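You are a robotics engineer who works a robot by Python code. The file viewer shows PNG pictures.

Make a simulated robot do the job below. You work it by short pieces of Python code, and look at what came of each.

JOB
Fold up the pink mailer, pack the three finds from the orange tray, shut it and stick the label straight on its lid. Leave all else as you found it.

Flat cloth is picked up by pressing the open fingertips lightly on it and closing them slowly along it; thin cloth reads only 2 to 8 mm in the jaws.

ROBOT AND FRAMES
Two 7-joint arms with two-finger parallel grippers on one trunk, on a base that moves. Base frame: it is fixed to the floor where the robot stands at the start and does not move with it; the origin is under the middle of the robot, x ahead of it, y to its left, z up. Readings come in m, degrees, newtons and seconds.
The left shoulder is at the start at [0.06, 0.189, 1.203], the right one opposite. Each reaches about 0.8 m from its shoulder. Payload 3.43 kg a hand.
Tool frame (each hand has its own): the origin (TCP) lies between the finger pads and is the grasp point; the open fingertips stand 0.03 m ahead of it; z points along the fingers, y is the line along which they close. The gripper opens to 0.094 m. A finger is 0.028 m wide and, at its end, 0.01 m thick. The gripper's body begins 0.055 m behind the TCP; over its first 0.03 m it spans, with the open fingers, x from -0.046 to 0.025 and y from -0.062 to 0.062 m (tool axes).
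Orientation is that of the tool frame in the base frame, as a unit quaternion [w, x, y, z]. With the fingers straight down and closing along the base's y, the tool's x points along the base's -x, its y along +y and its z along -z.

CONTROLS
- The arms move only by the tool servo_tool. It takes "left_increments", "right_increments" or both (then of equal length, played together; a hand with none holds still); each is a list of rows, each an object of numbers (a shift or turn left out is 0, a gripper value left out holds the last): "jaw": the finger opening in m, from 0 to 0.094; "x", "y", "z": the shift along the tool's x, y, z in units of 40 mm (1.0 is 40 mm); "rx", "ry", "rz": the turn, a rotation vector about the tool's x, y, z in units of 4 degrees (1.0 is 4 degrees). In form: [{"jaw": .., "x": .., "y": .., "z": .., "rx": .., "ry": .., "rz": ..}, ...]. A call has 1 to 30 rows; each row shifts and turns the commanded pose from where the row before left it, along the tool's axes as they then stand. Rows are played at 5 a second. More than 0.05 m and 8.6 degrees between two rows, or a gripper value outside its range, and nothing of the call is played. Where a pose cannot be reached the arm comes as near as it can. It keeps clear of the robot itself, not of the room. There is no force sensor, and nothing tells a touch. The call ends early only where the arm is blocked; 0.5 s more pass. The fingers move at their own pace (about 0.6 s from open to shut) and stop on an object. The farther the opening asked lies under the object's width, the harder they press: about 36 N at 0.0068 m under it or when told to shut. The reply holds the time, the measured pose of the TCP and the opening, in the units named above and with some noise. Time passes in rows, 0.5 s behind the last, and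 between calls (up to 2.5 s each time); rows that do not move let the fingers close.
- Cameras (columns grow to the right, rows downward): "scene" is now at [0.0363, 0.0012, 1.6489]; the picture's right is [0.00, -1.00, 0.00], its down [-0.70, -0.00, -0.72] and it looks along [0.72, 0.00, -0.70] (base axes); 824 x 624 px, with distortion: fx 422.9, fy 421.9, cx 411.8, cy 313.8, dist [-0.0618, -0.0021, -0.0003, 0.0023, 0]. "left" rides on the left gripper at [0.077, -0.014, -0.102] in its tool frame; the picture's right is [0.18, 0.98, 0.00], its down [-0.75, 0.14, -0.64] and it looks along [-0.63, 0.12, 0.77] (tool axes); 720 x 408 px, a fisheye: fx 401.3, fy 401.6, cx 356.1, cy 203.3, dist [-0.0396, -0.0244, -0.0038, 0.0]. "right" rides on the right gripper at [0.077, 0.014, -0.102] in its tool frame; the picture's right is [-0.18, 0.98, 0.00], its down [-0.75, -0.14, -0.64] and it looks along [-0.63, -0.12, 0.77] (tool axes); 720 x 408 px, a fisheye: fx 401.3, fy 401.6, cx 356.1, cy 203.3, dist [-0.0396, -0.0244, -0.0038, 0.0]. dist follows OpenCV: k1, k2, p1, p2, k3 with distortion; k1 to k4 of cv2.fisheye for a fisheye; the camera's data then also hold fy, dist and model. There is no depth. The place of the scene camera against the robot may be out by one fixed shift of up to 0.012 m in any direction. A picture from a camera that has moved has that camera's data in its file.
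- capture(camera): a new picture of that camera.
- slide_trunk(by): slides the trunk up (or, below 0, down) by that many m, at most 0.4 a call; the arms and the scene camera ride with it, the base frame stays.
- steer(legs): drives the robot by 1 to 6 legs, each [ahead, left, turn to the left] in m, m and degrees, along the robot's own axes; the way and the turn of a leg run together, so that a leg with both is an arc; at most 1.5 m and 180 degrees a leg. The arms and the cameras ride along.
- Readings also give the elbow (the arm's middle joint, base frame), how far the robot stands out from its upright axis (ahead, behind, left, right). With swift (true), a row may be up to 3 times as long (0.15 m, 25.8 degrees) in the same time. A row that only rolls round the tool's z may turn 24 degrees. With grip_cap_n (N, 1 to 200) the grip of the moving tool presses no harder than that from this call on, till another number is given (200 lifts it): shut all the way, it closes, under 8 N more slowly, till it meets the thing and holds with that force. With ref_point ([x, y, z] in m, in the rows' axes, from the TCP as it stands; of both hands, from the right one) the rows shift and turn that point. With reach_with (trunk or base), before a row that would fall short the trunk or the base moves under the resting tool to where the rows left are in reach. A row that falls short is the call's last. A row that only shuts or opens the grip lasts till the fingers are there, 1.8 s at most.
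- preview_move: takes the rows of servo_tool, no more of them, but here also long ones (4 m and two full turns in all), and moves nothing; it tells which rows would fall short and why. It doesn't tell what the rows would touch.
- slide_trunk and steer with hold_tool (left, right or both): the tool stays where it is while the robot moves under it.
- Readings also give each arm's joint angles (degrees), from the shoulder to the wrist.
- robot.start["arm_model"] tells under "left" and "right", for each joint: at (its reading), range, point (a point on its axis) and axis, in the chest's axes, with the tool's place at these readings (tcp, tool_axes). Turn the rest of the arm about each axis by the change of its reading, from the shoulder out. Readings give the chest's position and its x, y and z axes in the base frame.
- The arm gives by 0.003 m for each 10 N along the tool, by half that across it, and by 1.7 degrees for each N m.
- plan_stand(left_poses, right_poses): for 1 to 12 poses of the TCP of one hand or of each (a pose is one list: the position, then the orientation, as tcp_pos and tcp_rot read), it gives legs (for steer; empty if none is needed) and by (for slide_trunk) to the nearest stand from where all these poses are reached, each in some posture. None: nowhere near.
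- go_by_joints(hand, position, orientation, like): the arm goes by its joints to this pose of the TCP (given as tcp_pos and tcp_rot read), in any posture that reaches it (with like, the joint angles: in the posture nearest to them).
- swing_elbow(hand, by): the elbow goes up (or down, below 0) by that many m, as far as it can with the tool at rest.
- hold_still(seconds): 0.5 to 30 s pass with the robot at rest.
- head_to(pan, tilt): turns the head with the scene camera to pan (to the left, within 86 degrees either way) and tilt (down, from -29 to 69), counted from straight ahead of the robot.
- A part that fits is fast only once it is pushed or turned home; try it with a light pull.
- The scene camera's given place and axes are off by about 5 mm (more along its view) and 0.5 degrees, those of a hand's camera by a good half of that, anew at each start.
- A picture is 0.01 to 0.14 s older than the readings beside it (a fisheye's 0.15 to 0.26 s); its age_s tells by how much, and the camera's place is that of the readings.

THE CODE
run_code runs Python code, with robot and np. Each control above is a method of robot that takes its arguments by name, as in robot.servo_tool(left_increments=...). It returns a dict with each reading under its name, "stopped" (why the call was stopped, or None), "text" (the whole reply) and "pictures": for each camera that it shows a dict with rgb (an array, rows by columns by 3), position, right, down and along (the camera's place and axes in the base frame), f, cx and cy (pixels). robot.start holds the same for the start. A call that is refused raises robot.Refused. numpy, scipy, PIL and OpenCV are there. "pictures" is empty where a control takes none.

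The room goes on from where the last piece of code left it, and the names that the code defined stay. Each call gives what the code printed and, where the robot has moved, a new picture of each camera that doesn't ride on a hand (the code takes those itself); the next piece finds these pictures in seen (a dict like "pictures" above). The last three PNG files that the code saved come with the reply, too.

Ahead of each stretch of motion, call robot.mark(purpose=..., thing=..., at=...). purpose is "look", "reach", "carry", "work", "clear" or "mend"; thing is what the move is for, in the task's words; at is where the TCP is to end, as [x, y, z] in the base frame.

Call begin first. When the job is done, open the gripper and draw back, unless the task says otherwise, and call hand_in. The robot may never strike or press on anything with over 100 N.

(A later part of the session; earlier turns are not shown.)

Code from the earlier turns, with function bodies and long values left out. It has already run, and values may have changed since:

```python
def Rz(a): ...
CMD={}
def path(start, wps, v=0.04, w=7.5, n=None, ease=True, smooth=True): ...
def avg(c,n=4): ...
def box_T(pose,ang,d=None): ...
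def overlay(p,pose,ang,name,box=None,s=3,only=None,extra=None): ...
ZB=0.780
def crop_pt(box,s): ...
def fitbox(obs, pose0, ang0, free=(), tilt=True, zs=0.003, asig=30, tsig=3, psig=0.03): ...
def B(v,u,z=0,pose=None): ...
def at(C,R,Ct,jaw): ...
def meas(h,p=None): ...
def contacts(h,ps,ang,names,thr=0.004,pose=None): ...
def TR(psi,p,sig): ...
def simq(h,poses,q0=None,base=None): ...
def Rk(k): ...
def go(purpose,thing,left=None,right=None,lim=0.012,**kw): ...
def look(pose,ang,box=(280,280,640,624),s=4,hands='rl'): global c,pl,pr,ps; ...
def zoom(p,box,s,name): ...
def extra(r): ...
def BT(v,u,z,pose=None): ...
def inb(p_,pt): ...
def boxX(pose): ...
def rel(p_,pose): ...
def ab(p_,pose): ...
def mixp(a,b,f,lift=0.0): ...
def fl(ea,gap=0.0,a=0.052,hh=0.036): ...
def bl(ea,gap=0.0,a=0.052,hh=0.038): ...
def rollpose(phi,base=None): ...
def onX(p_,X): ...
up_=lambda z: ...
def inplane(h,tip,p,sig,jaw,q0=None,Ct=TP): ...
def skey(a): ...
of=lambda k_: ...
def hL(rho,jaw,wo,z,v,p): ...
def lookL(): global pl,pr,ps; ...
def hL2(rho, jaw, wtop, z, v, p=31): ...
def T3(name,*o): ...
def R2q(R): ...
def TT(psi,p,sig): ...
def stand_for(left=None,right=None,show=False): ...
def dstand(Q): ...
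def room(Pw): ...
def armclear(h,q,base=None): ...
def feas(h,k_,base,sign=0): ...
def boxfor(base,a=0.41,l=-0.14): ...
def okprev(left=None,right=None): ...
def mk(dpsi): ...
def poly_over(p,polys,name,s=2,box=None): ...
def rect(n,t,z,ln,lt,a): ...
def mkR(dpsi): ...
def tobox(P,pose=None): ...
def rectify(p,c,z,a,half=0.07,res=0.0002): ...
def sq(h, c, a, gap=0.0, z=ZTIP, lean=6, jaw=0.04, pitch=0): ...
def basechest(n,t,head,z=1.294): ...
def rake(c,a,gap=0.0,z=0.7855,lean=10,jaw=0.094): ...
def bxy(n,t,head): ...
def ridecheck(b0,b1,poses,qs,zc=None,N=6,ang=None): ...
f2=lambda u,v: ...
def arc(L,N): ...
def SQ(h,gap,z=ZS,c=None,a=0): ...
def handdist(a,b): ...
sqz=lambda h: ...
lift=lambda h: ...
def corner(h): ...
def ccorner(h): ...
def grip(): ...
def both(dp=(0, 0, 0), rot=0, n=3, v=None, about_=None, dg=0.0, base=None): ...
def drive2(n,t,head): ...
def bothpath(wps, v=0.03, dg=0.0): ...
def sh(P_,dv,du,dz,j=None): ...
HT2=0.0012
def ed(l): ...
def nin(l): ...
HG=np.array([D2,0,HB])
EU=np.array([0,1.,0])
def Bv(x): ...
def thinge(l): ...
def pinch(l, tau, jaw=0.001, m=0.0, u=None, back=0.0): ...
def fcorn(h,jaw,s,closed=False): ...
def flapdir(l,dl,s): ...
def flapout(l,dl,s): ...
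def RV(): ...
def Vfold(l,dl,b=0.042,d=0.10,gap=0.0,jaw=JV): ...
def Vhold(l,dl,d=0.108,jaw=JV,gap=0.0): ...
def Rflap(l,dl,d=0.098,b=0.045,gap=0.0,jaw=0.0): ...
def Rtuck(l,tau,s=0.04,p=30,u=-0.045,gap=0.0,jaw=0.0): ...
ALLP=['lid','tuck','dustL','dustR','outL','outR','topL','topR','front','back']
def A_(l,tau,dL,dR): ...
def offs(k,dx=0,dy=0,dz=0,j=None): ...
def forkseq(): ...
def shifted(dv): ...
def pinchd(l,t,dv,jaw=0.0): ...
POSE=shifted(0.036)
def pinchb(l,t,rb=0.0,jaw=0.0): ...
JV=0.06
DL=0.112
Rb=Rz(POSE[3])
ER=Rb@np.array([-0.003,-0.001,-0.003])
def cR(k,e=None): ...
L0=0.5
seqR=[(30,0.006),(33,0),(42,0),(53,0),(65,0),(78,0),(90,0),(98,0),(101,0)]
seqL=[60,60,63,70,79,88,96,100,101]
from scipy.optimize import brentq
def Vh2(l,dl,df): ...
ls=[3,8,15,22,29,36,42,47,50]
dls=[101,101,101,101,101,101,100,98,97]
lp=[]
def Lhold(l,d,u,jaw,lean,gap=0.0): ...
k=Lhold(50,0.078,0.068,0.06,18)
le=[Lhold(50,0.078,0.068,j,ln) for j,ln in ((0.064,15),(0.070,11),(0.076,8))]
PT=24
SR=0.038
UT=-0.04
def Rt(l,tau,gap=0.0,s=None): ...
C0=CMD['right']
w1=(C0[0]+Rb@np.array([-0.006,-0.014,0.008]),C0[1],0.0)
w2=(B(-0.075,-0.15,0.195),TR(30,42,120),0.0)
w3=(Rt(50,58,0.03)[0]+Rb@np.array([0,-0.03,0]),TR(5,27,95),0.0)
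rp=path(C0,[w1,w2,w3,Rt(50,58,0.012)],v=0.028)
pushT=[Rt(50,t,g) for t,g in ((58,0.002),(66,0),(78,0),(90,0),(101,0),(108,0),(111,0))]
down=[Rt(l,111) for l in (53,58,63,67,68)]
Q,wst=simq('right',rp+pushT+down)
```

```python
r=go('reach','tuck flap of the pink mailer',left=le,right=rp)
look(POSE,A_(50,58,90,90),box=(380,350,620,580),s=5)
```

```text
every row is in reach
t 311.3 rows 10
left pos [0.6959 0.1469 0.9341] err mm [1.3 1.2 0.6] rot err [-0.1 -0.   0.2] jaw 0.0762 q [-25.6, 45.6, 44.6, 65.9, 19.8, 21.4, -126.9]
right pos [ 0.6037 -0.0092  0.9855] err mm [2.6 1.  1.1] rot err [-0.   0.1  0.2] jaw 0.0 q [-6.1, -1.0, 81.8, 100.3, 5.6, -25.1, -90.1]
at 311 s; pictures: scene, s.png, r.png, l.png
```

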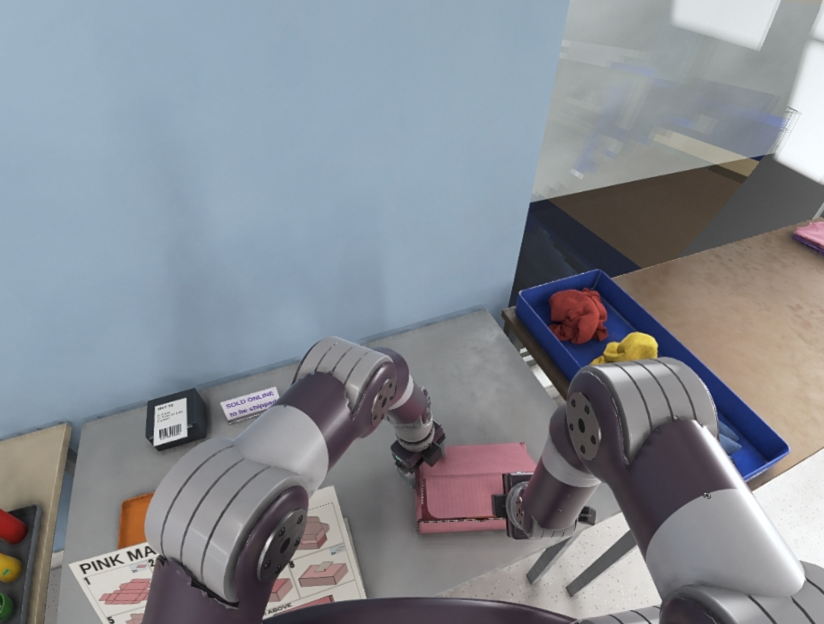

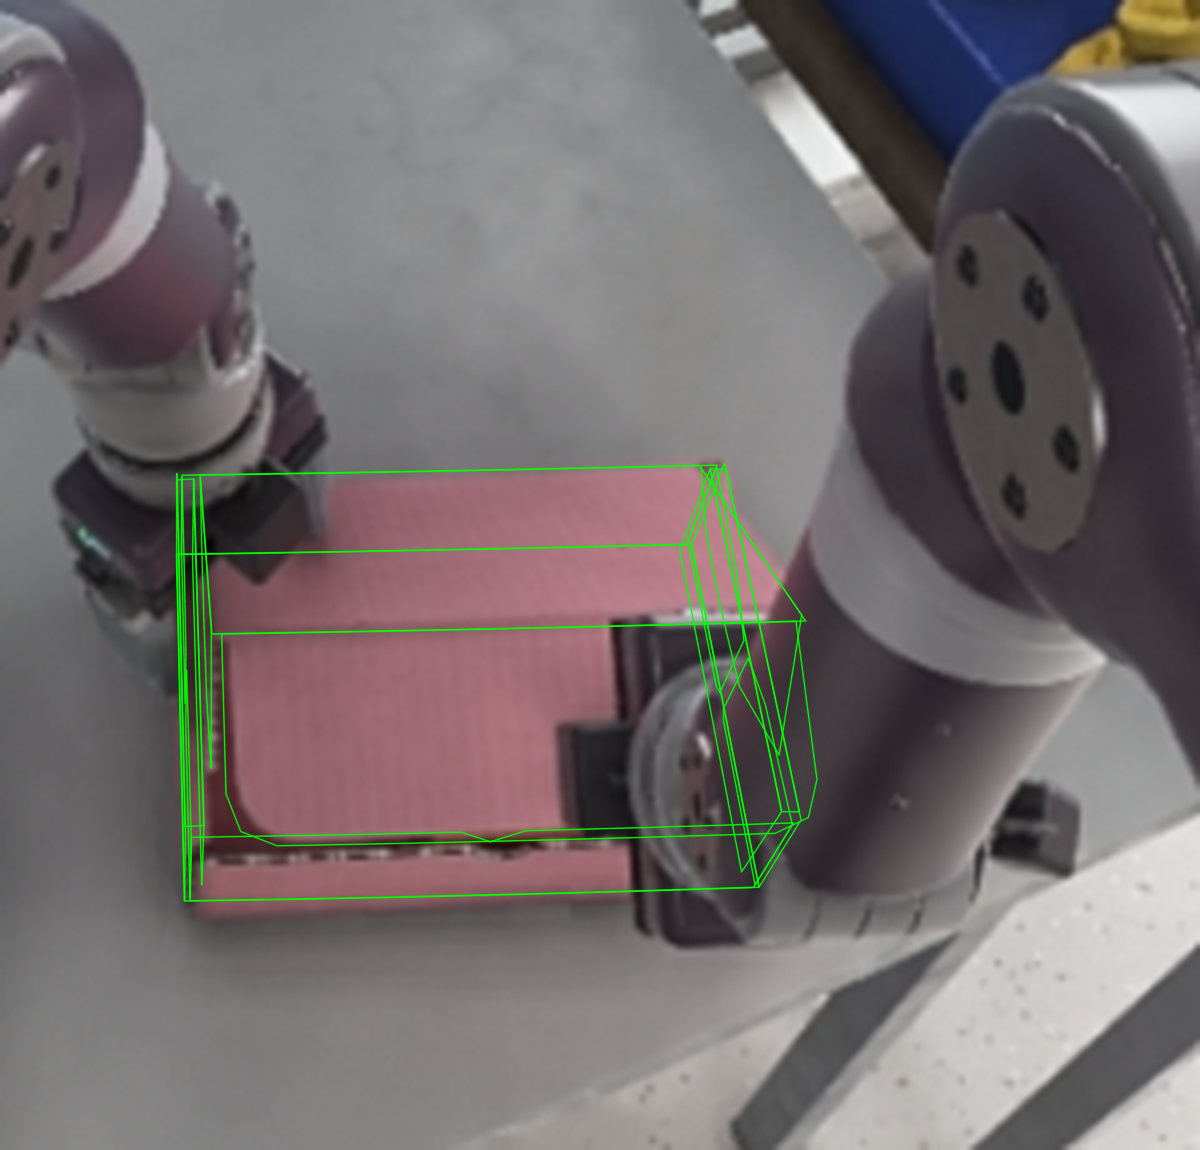

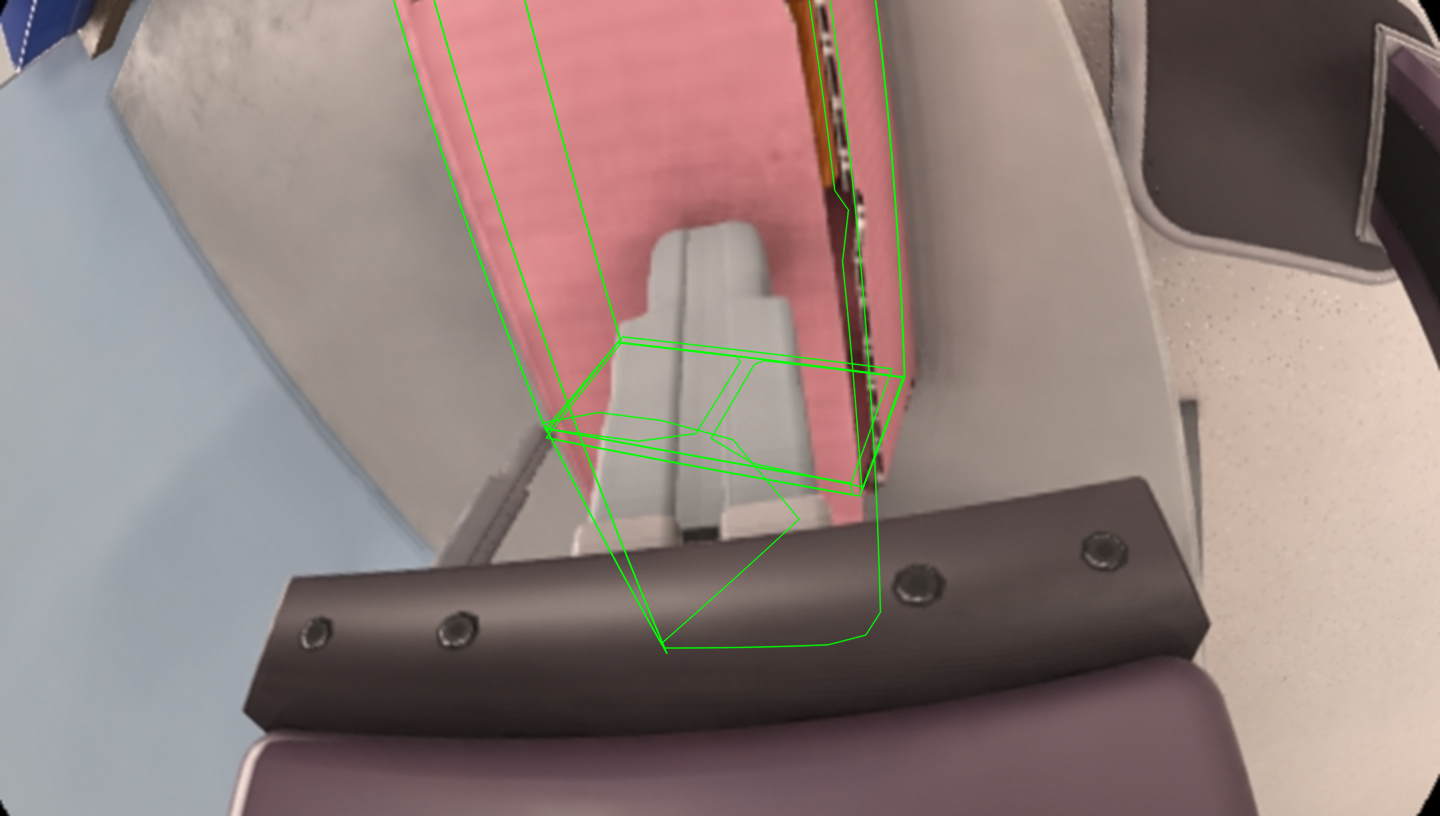

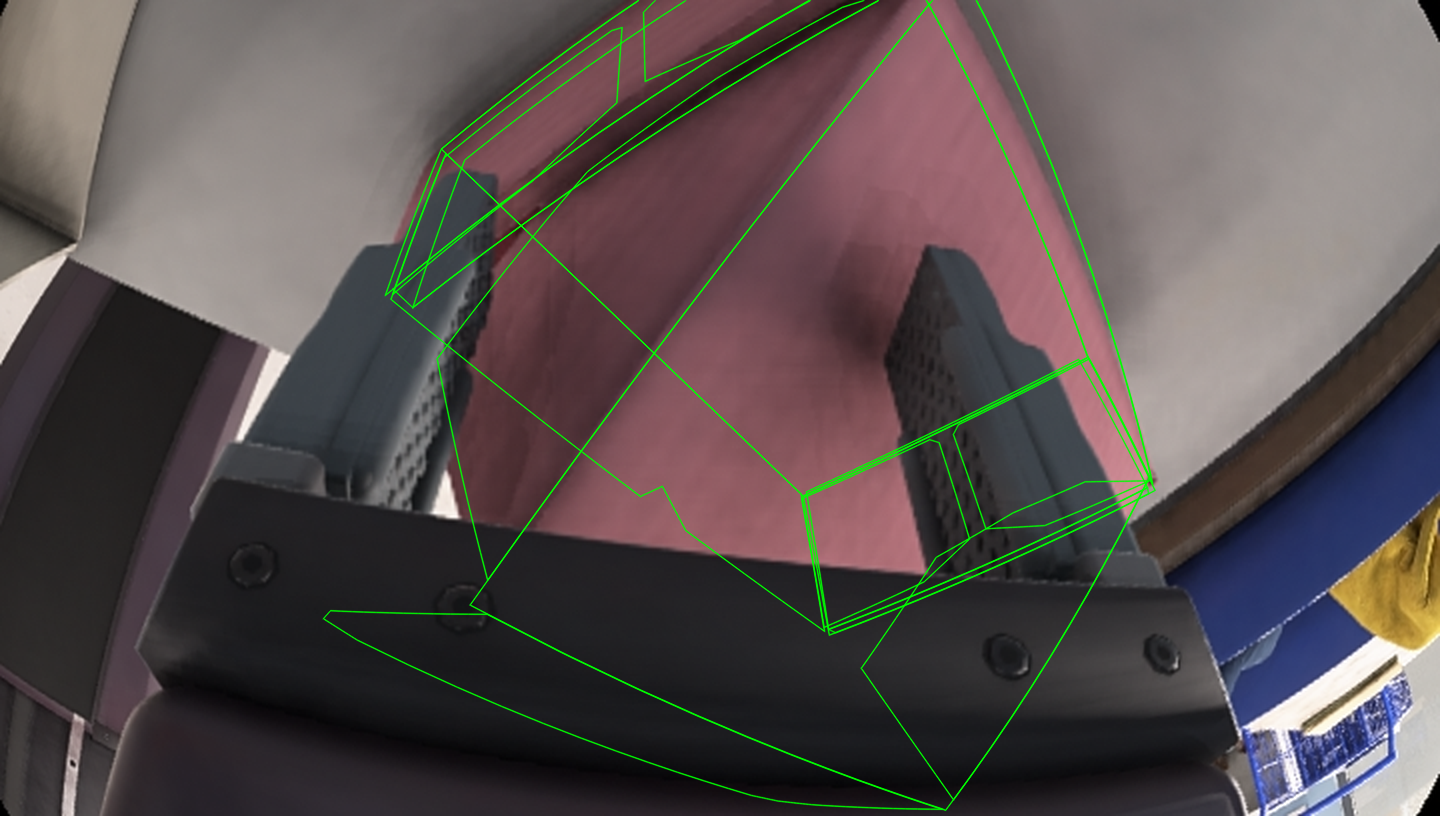

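```python
ER=Rb@np.array([-0.003,0,-0.001])
pushT=[cR(Rt(49.5,t,g)) for t,g in ((60,0.002),(68,0),(79,0),(91,0),(102,0),(109,0),(111,0))]
r=go('work','tuck flap of the pink mailer',right=pushT)
look(POSE,A_(49.5,111,90,90),box=(380,350,620,580),s=5)
```

```text
every row is in reach
t 313.0 rows 7
right pos [ 0.6269 -0.008   0.9478] err mm [1.  0.3 1.4] rot err [-0.   0.1  0.2] jaw 0.0 q [-5.2, 10.4, 83.0, 88.0, 4.8, -25.3, -90.1]
at 313 s; pictures: scene, s.png, r.png, l.png
```

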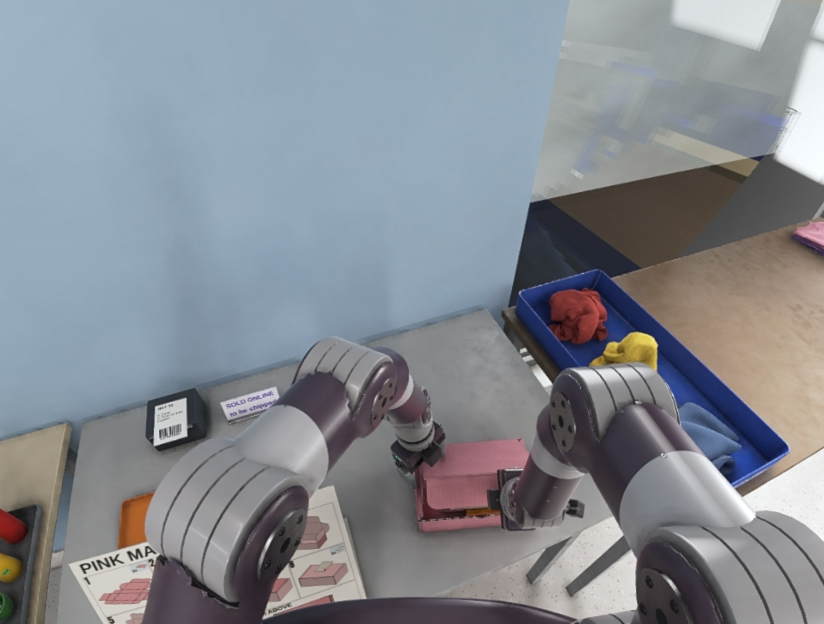

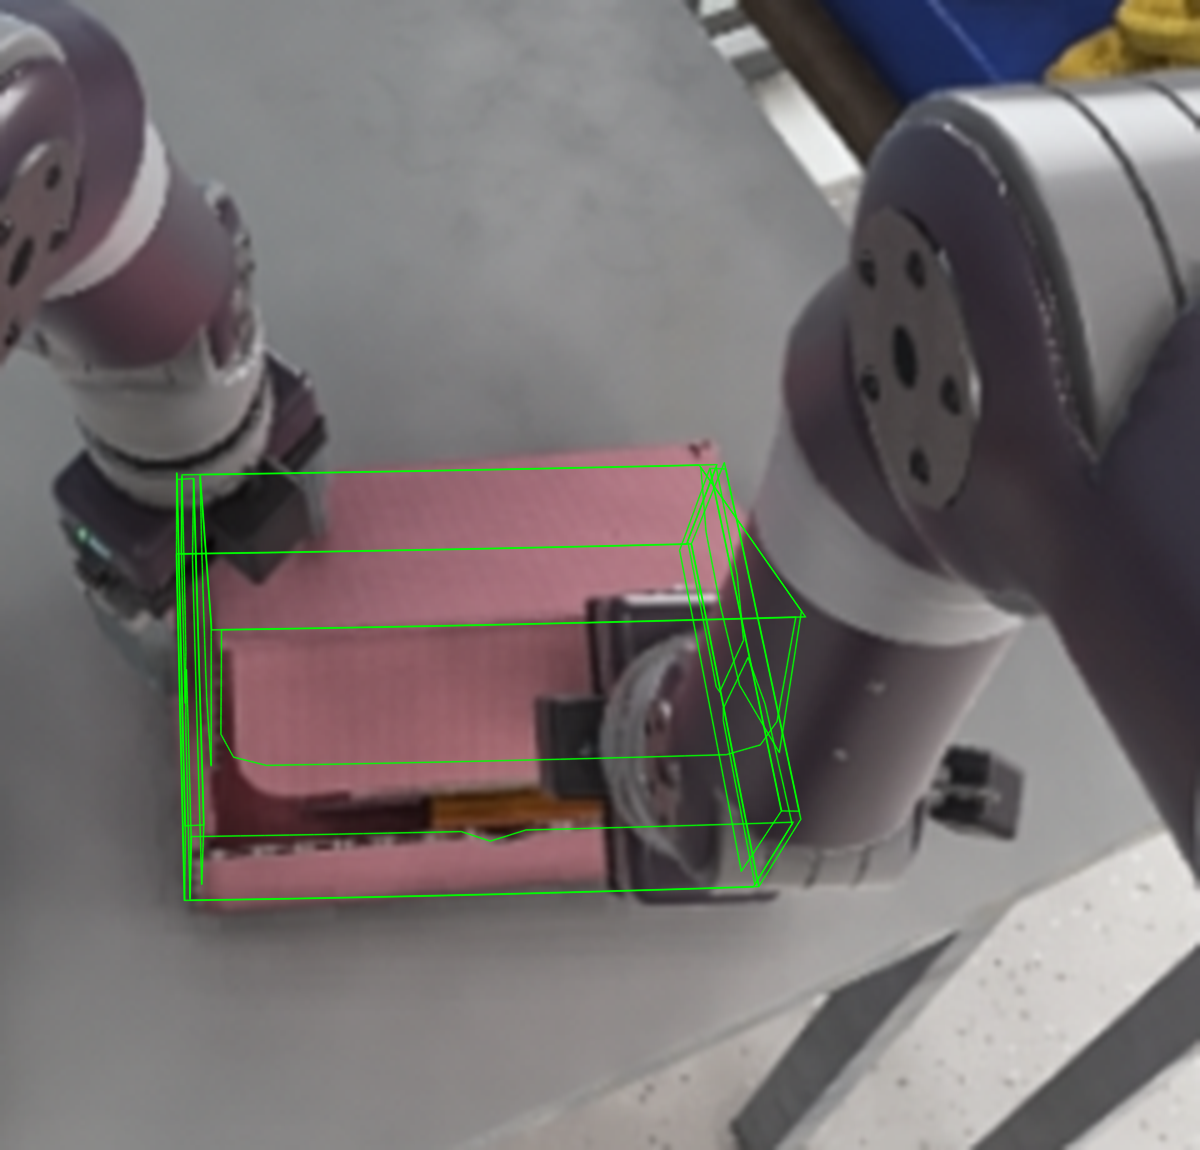

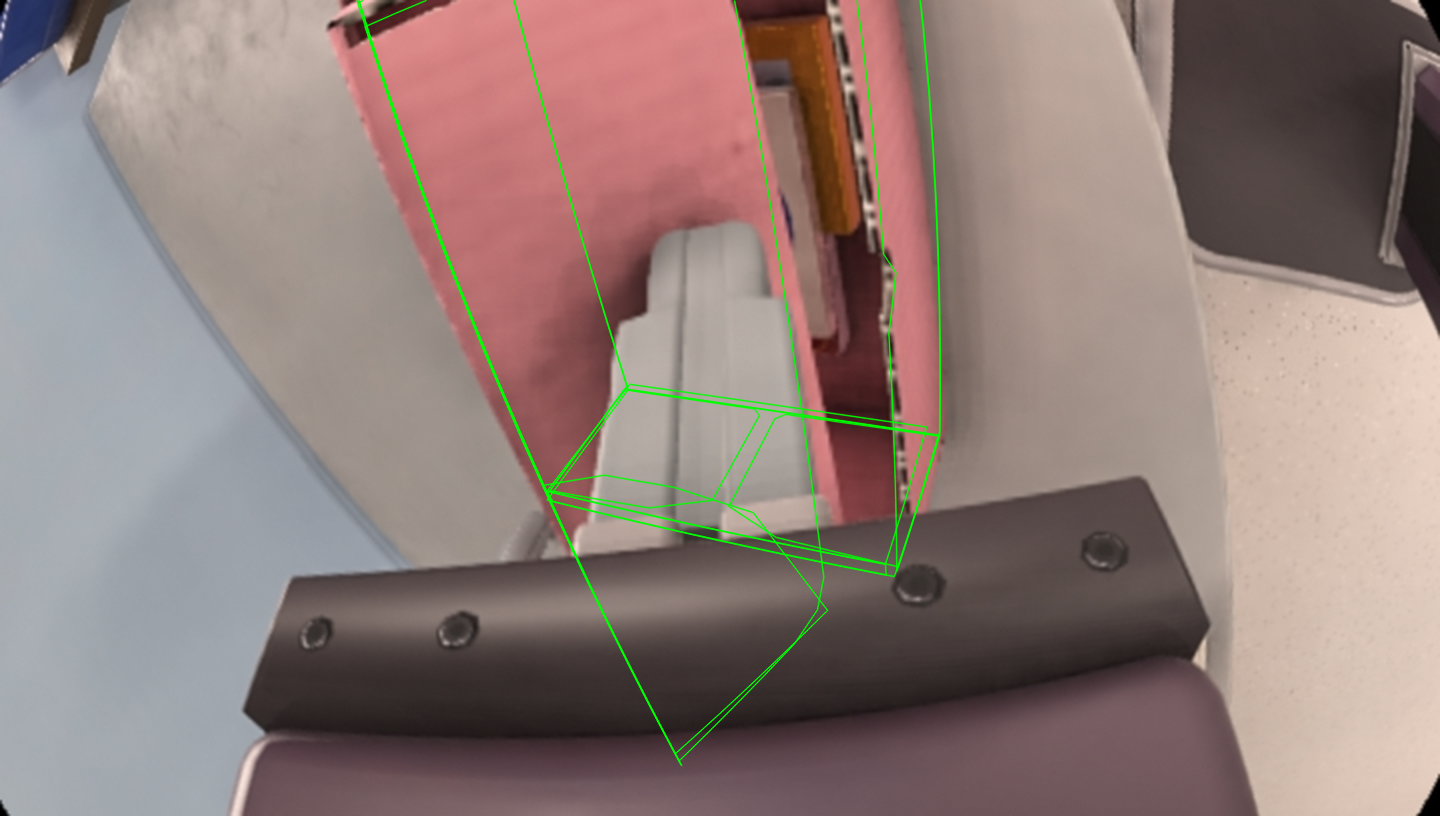

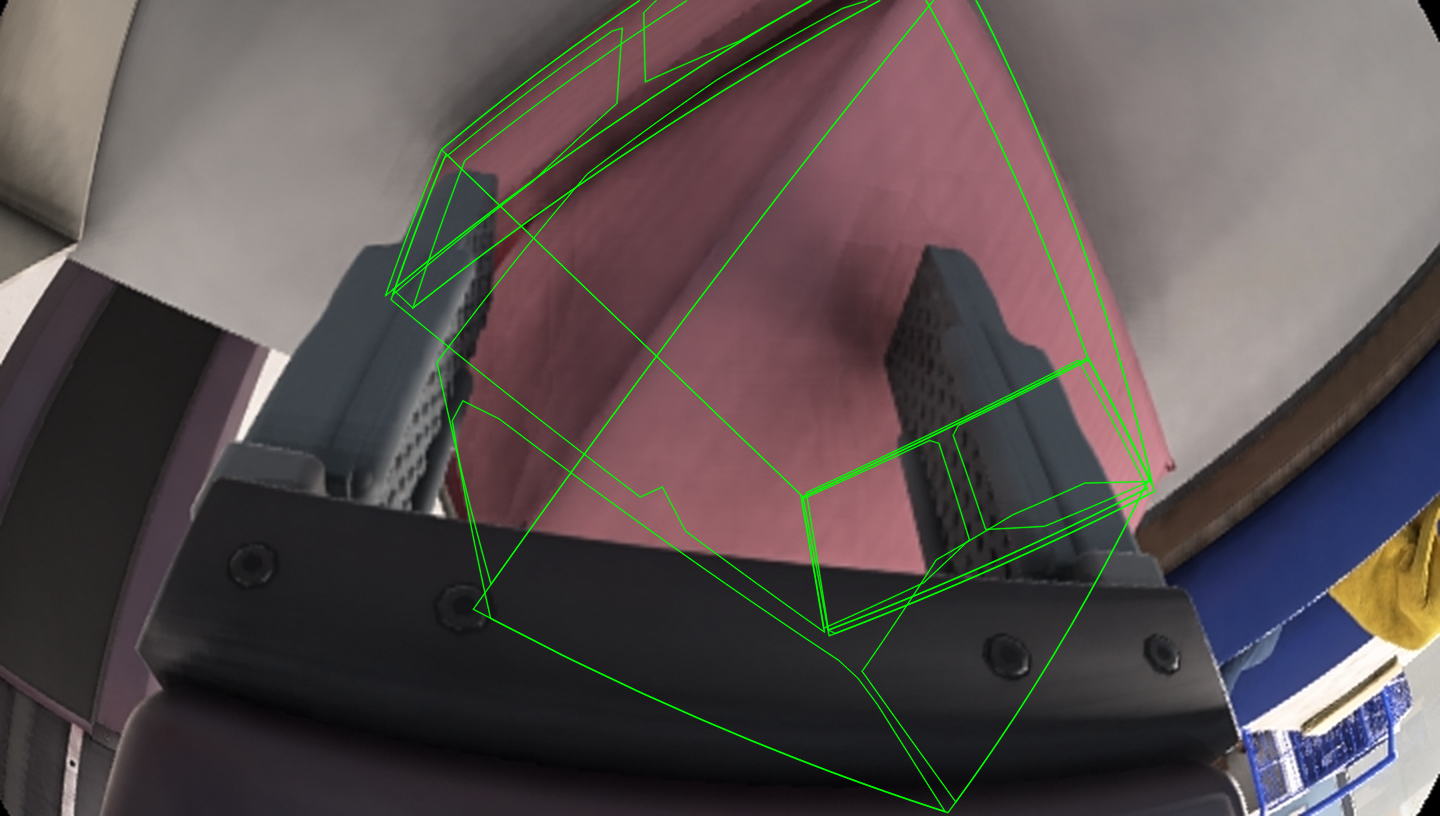

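```python
ps=avg('scene',8); pl=avg('left'); pr=avg('right')
zoom(ps,(405,425,545,540),10,'s.png'); zoom(pr,(140,0,500,290),4,'r.png'); zoom(pl,(180,0,620,290),3,'l.png')
```

```text
at 313 s; pictures: s.png, r.png, l.png
```

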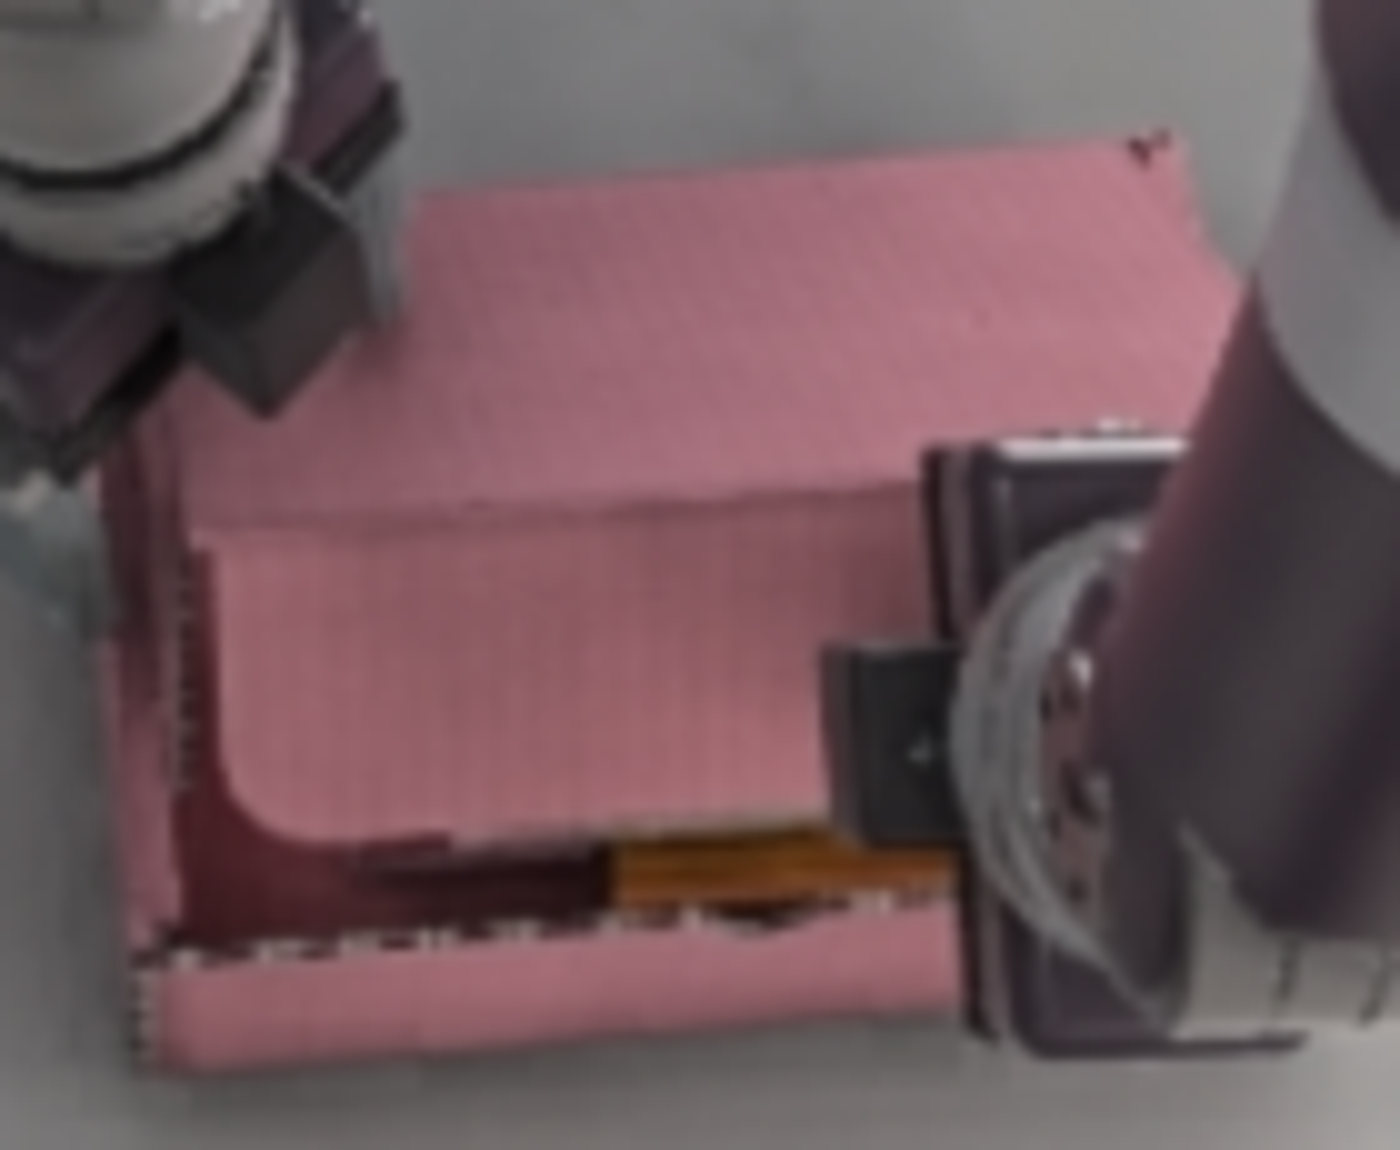

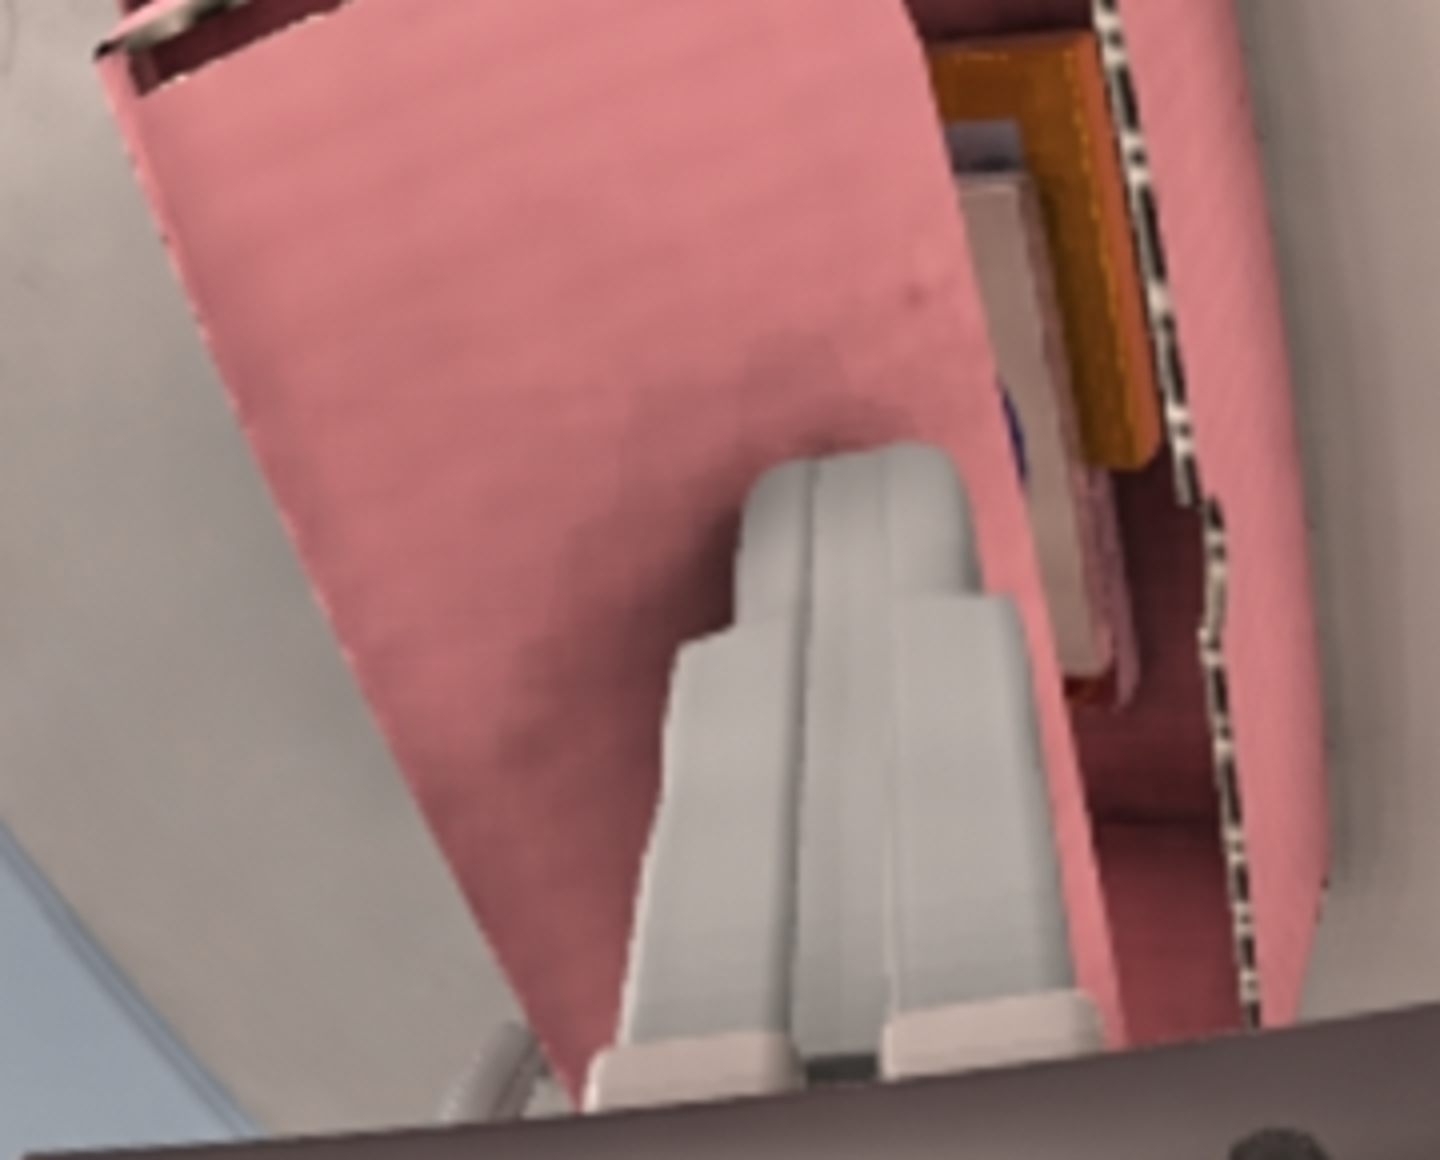

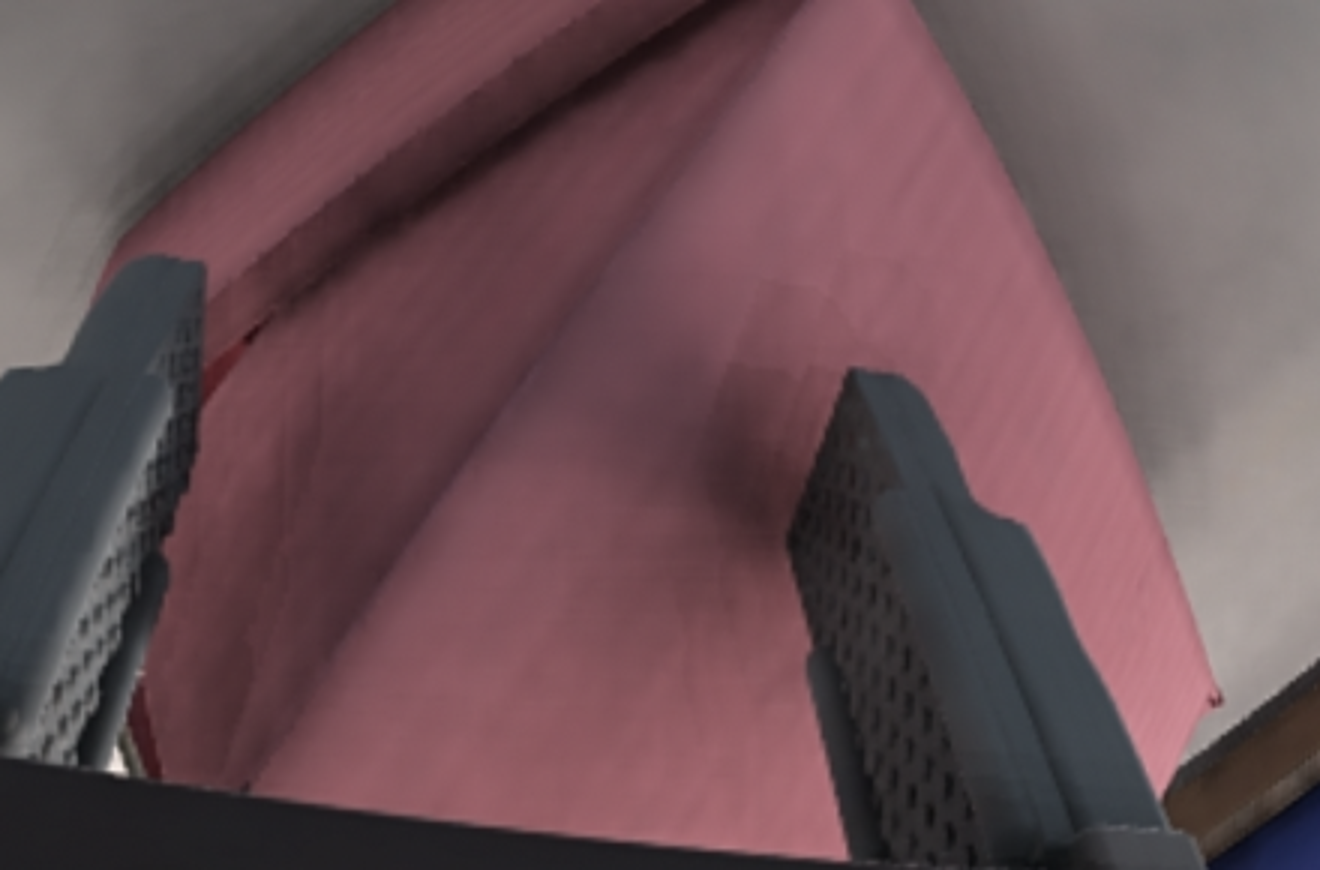

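```python
cs=crop_pt((405,425,545,540),10); cr_=crop_pt((140,0,500,290),4); cl_=crop_pt((180,0,620,290),3)
obs=[(ps,'front',1,cs(160,958)),(ps,'floor',0,cs(145,1070)),(ps,'front',('l',4,5),cs(900,903)),(ps,'back',2,cs(1160,143)),(ps,'lid',('l',0,3),cs(450,203)),(ps,'lid',1,cs(190,540)),(ps,'tuck',('l',3,4),cs(400,833)),
 (pr,'lid',2,cr_(105,55)),(pr,'tuck',7,cr_(142,92)),(pr,'tuck',('l',3,4),cr_(935,100)),(pr,'tuck',('l',3,4),cr_(1110,950)),(pr,'lid',('l',1,2),cr_(530,990)),(pr,'front',('l',4,5),cr_(1118,60)),(pr,'front',('l',1,2),cr_(1245,980)),(pr,'floor',0,cr_(1325,875)),
 (pl,'back',2,cl_(1212,698)),(pl,'lid',('l',0,3),cl_(925,40)),(pl,'floor',0,cl_(125,240)),(pl,'lid',('l',0,1),cl_(560,350))]
pose_f,ang_f=fitbox(obs,POSE,A_(52,98,90,90),free=('lid','tuck'),psig=0.03,tilt=False,zs=0.0005)
print(tobox(pose_f[:3]),pose_f[3]-POSE[3])
P_,T_=box_T(pose_f,ang_f); m=meas('right'); tip=m[0]+m[1]@np.array([0,-0.009,0.03]); x=T_['tuck'][0].T@(tip-T_['tuck'][1]); print('right tip on tuck: s',x[0]-0.3132,'u',x[1],'off',x[2])
m=meas('left'); tip=m[0]+m[1]@np.array([-0.014,0.038,0.03]); x=T_['lid'][0].T@(tip-T_['lid'][1]); print('left tip on lid: d',x[0]-0.1574,'u',x[1],'off',x[2])
overlay(ps,pose_f,ang_f,'s.png',(405,425,545,540),10); overlay(pr,pose_f,ang_f,'r.png',None,2)
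```

```text
[[-2.4, -1.4], [-2.2, 0.1], [1.2, 0.0], [-1.6, 0.5], [0.8, 0.0], [-2.3, -0.7], [0.9, 0.0], [1.2, -2.7], [-4.3, -1.4], [-0.6, 0.0], [0.6, 0.0], [1.7, 0.0], [0.8, 0.0], [0.9, 0.0], [3.1, -0.9], [-0.9, 1.4], [-0.0, 0.0], [-4.8, -0.9], [-9.1, 0.0]]
nt [ 0.6549 -0.2518  0.7803] skew -17.3 tilt [-0. -0.] {'lid': (49.8, 0.2), 'tuck': (104.3, 0.4)}
[0.0018 0.0034 0.0003] 2.864272154590198
right tip on tuck: s 0.041285554849083916 u -0.03957952127041718 off -0.0018348496086424025
left tip on lid: d 0.07467092331467096 u 0.0655976739845918 off -0.0021352655000227484
at 313 s; pictures: s.png, r.png
```

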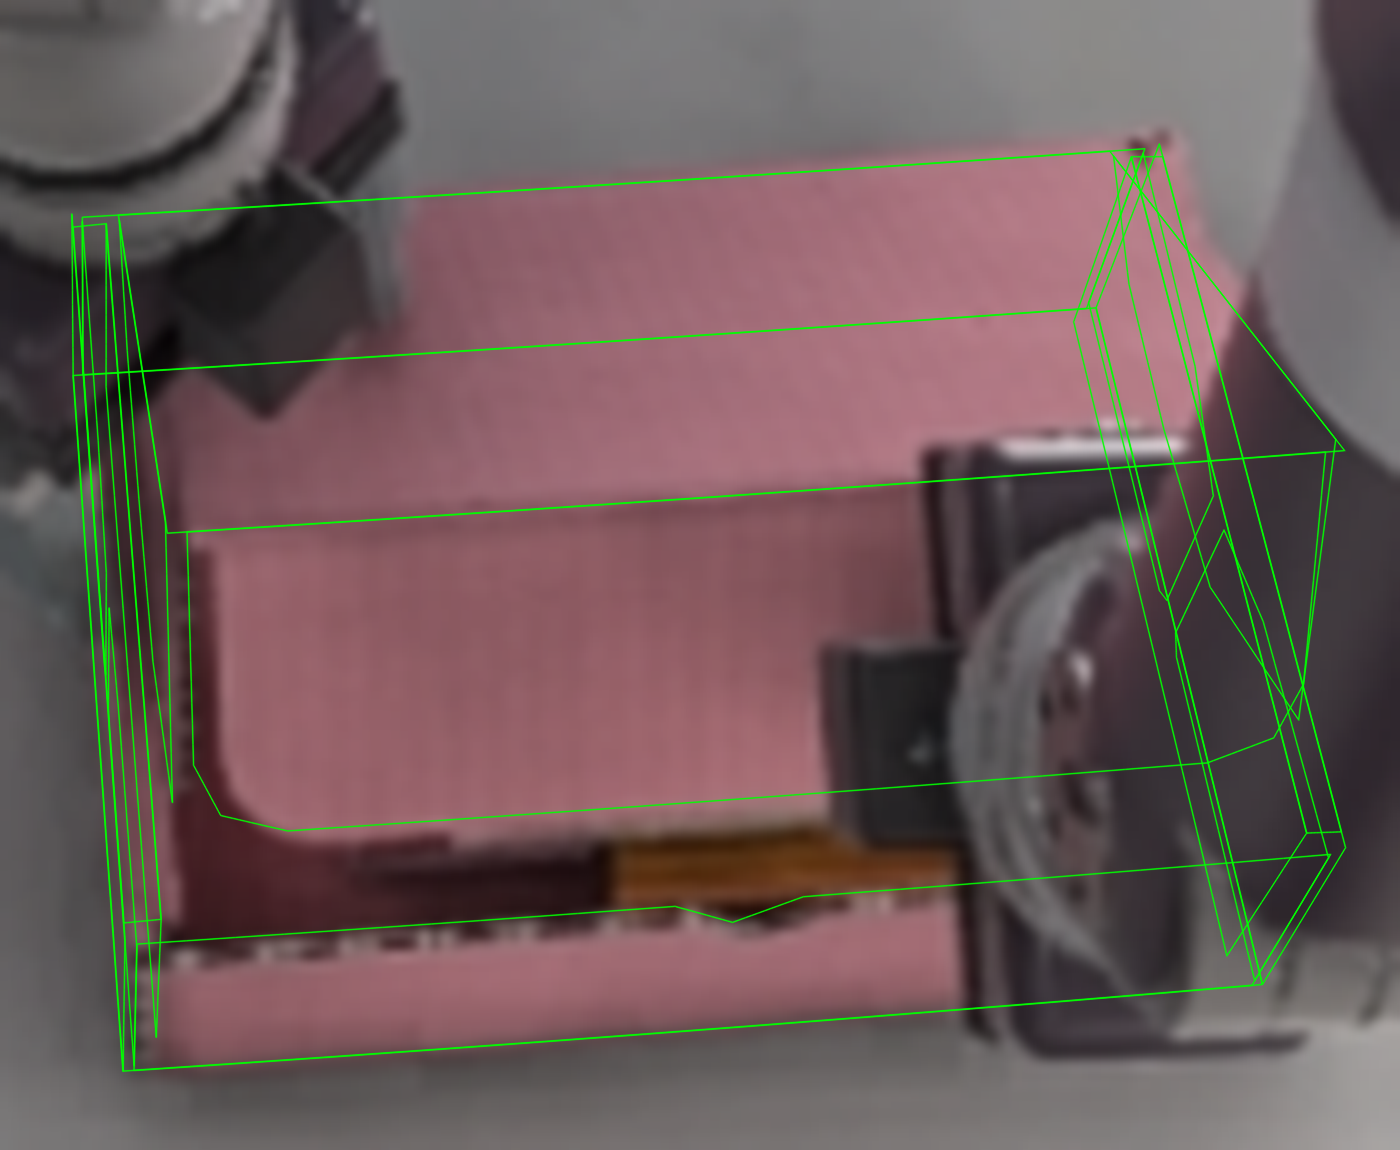

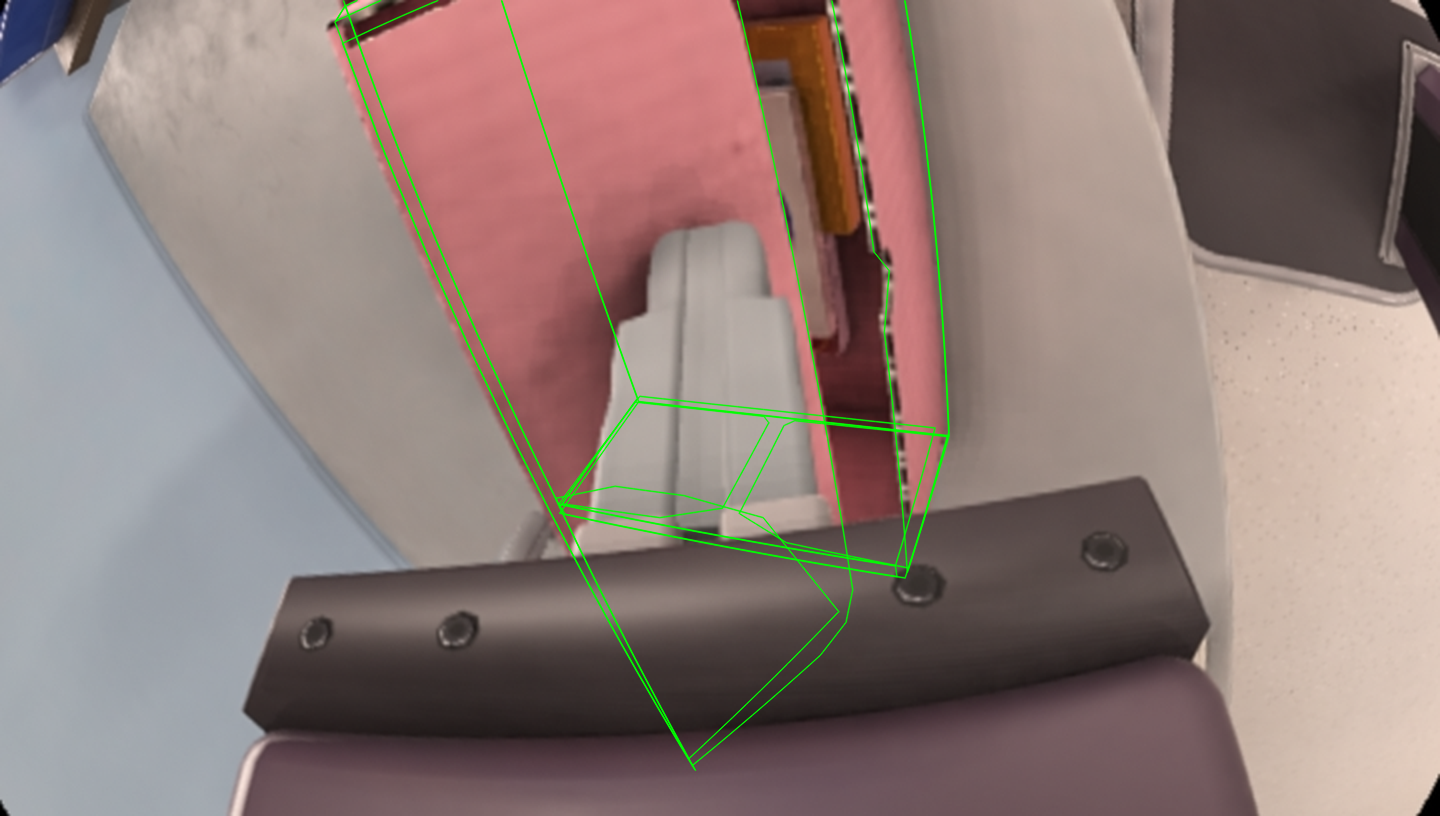

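```python
POSE=pose_f.copy(); POSE[2]=ZB; POSE[4:]=0; Rb=Rz(POSE[3])
BASE_R=[np.array(CMD['right'][0]),CMD['right'][1],CMD['right'][2]]; BASE_L=[np.array(CMD['left'][0]),CMD['left'][1],CMD['left'][2]]
def tpt(l,tau,s): return thinge(l)+s*ed(l+tau)
def Rrel(l,tau,s=0.041): return (BASE_R[0]+Rb@(tpt(l,tau,s)-tpt(49.8,104.3,0.041)),BASE_R[1],0.0)
def Lrel(l,up=0.0): return (BASE_L[0]+Rb@(0.075*(ed(l)-ed(49.8))+np.array([0,0,up])),BASE_L[1],BASE_L[2])
seq=[(51.5,105),(54.5,107),(57.5,109),(59,109.5)]
r=go('work','lid of the pink mailer',left=[Lrel(l) for l,t in seq],right=[Rrel(l,t) for l,t in seq])
look(POSE,A_(59,109.5,90,90),box=(405,425,545,540),s=10)
```

```text
every row is in reach
t 314.2 rows 4
left pos [0.6903 0.1467 0.9239] err mm [2.6 1.9 0.1] rot err [-0.1 -0.2  0.3] jaw 0.0762 q [-26.0, 46.3, 45.9, 65.4, 21.6, 19.8, -128.5]
right pos [ 0.623  -0.0076  0.9233] err mm [1.8 1.3 0.5] rot err [-0.3  0.2  0.1] jaw 0.0 q [-5.3, 15.9, 84.7, 83.4, 4.5, -27.8, -89.7]
at 314 s; pictures: scene, s.png, r.png, l.png
```

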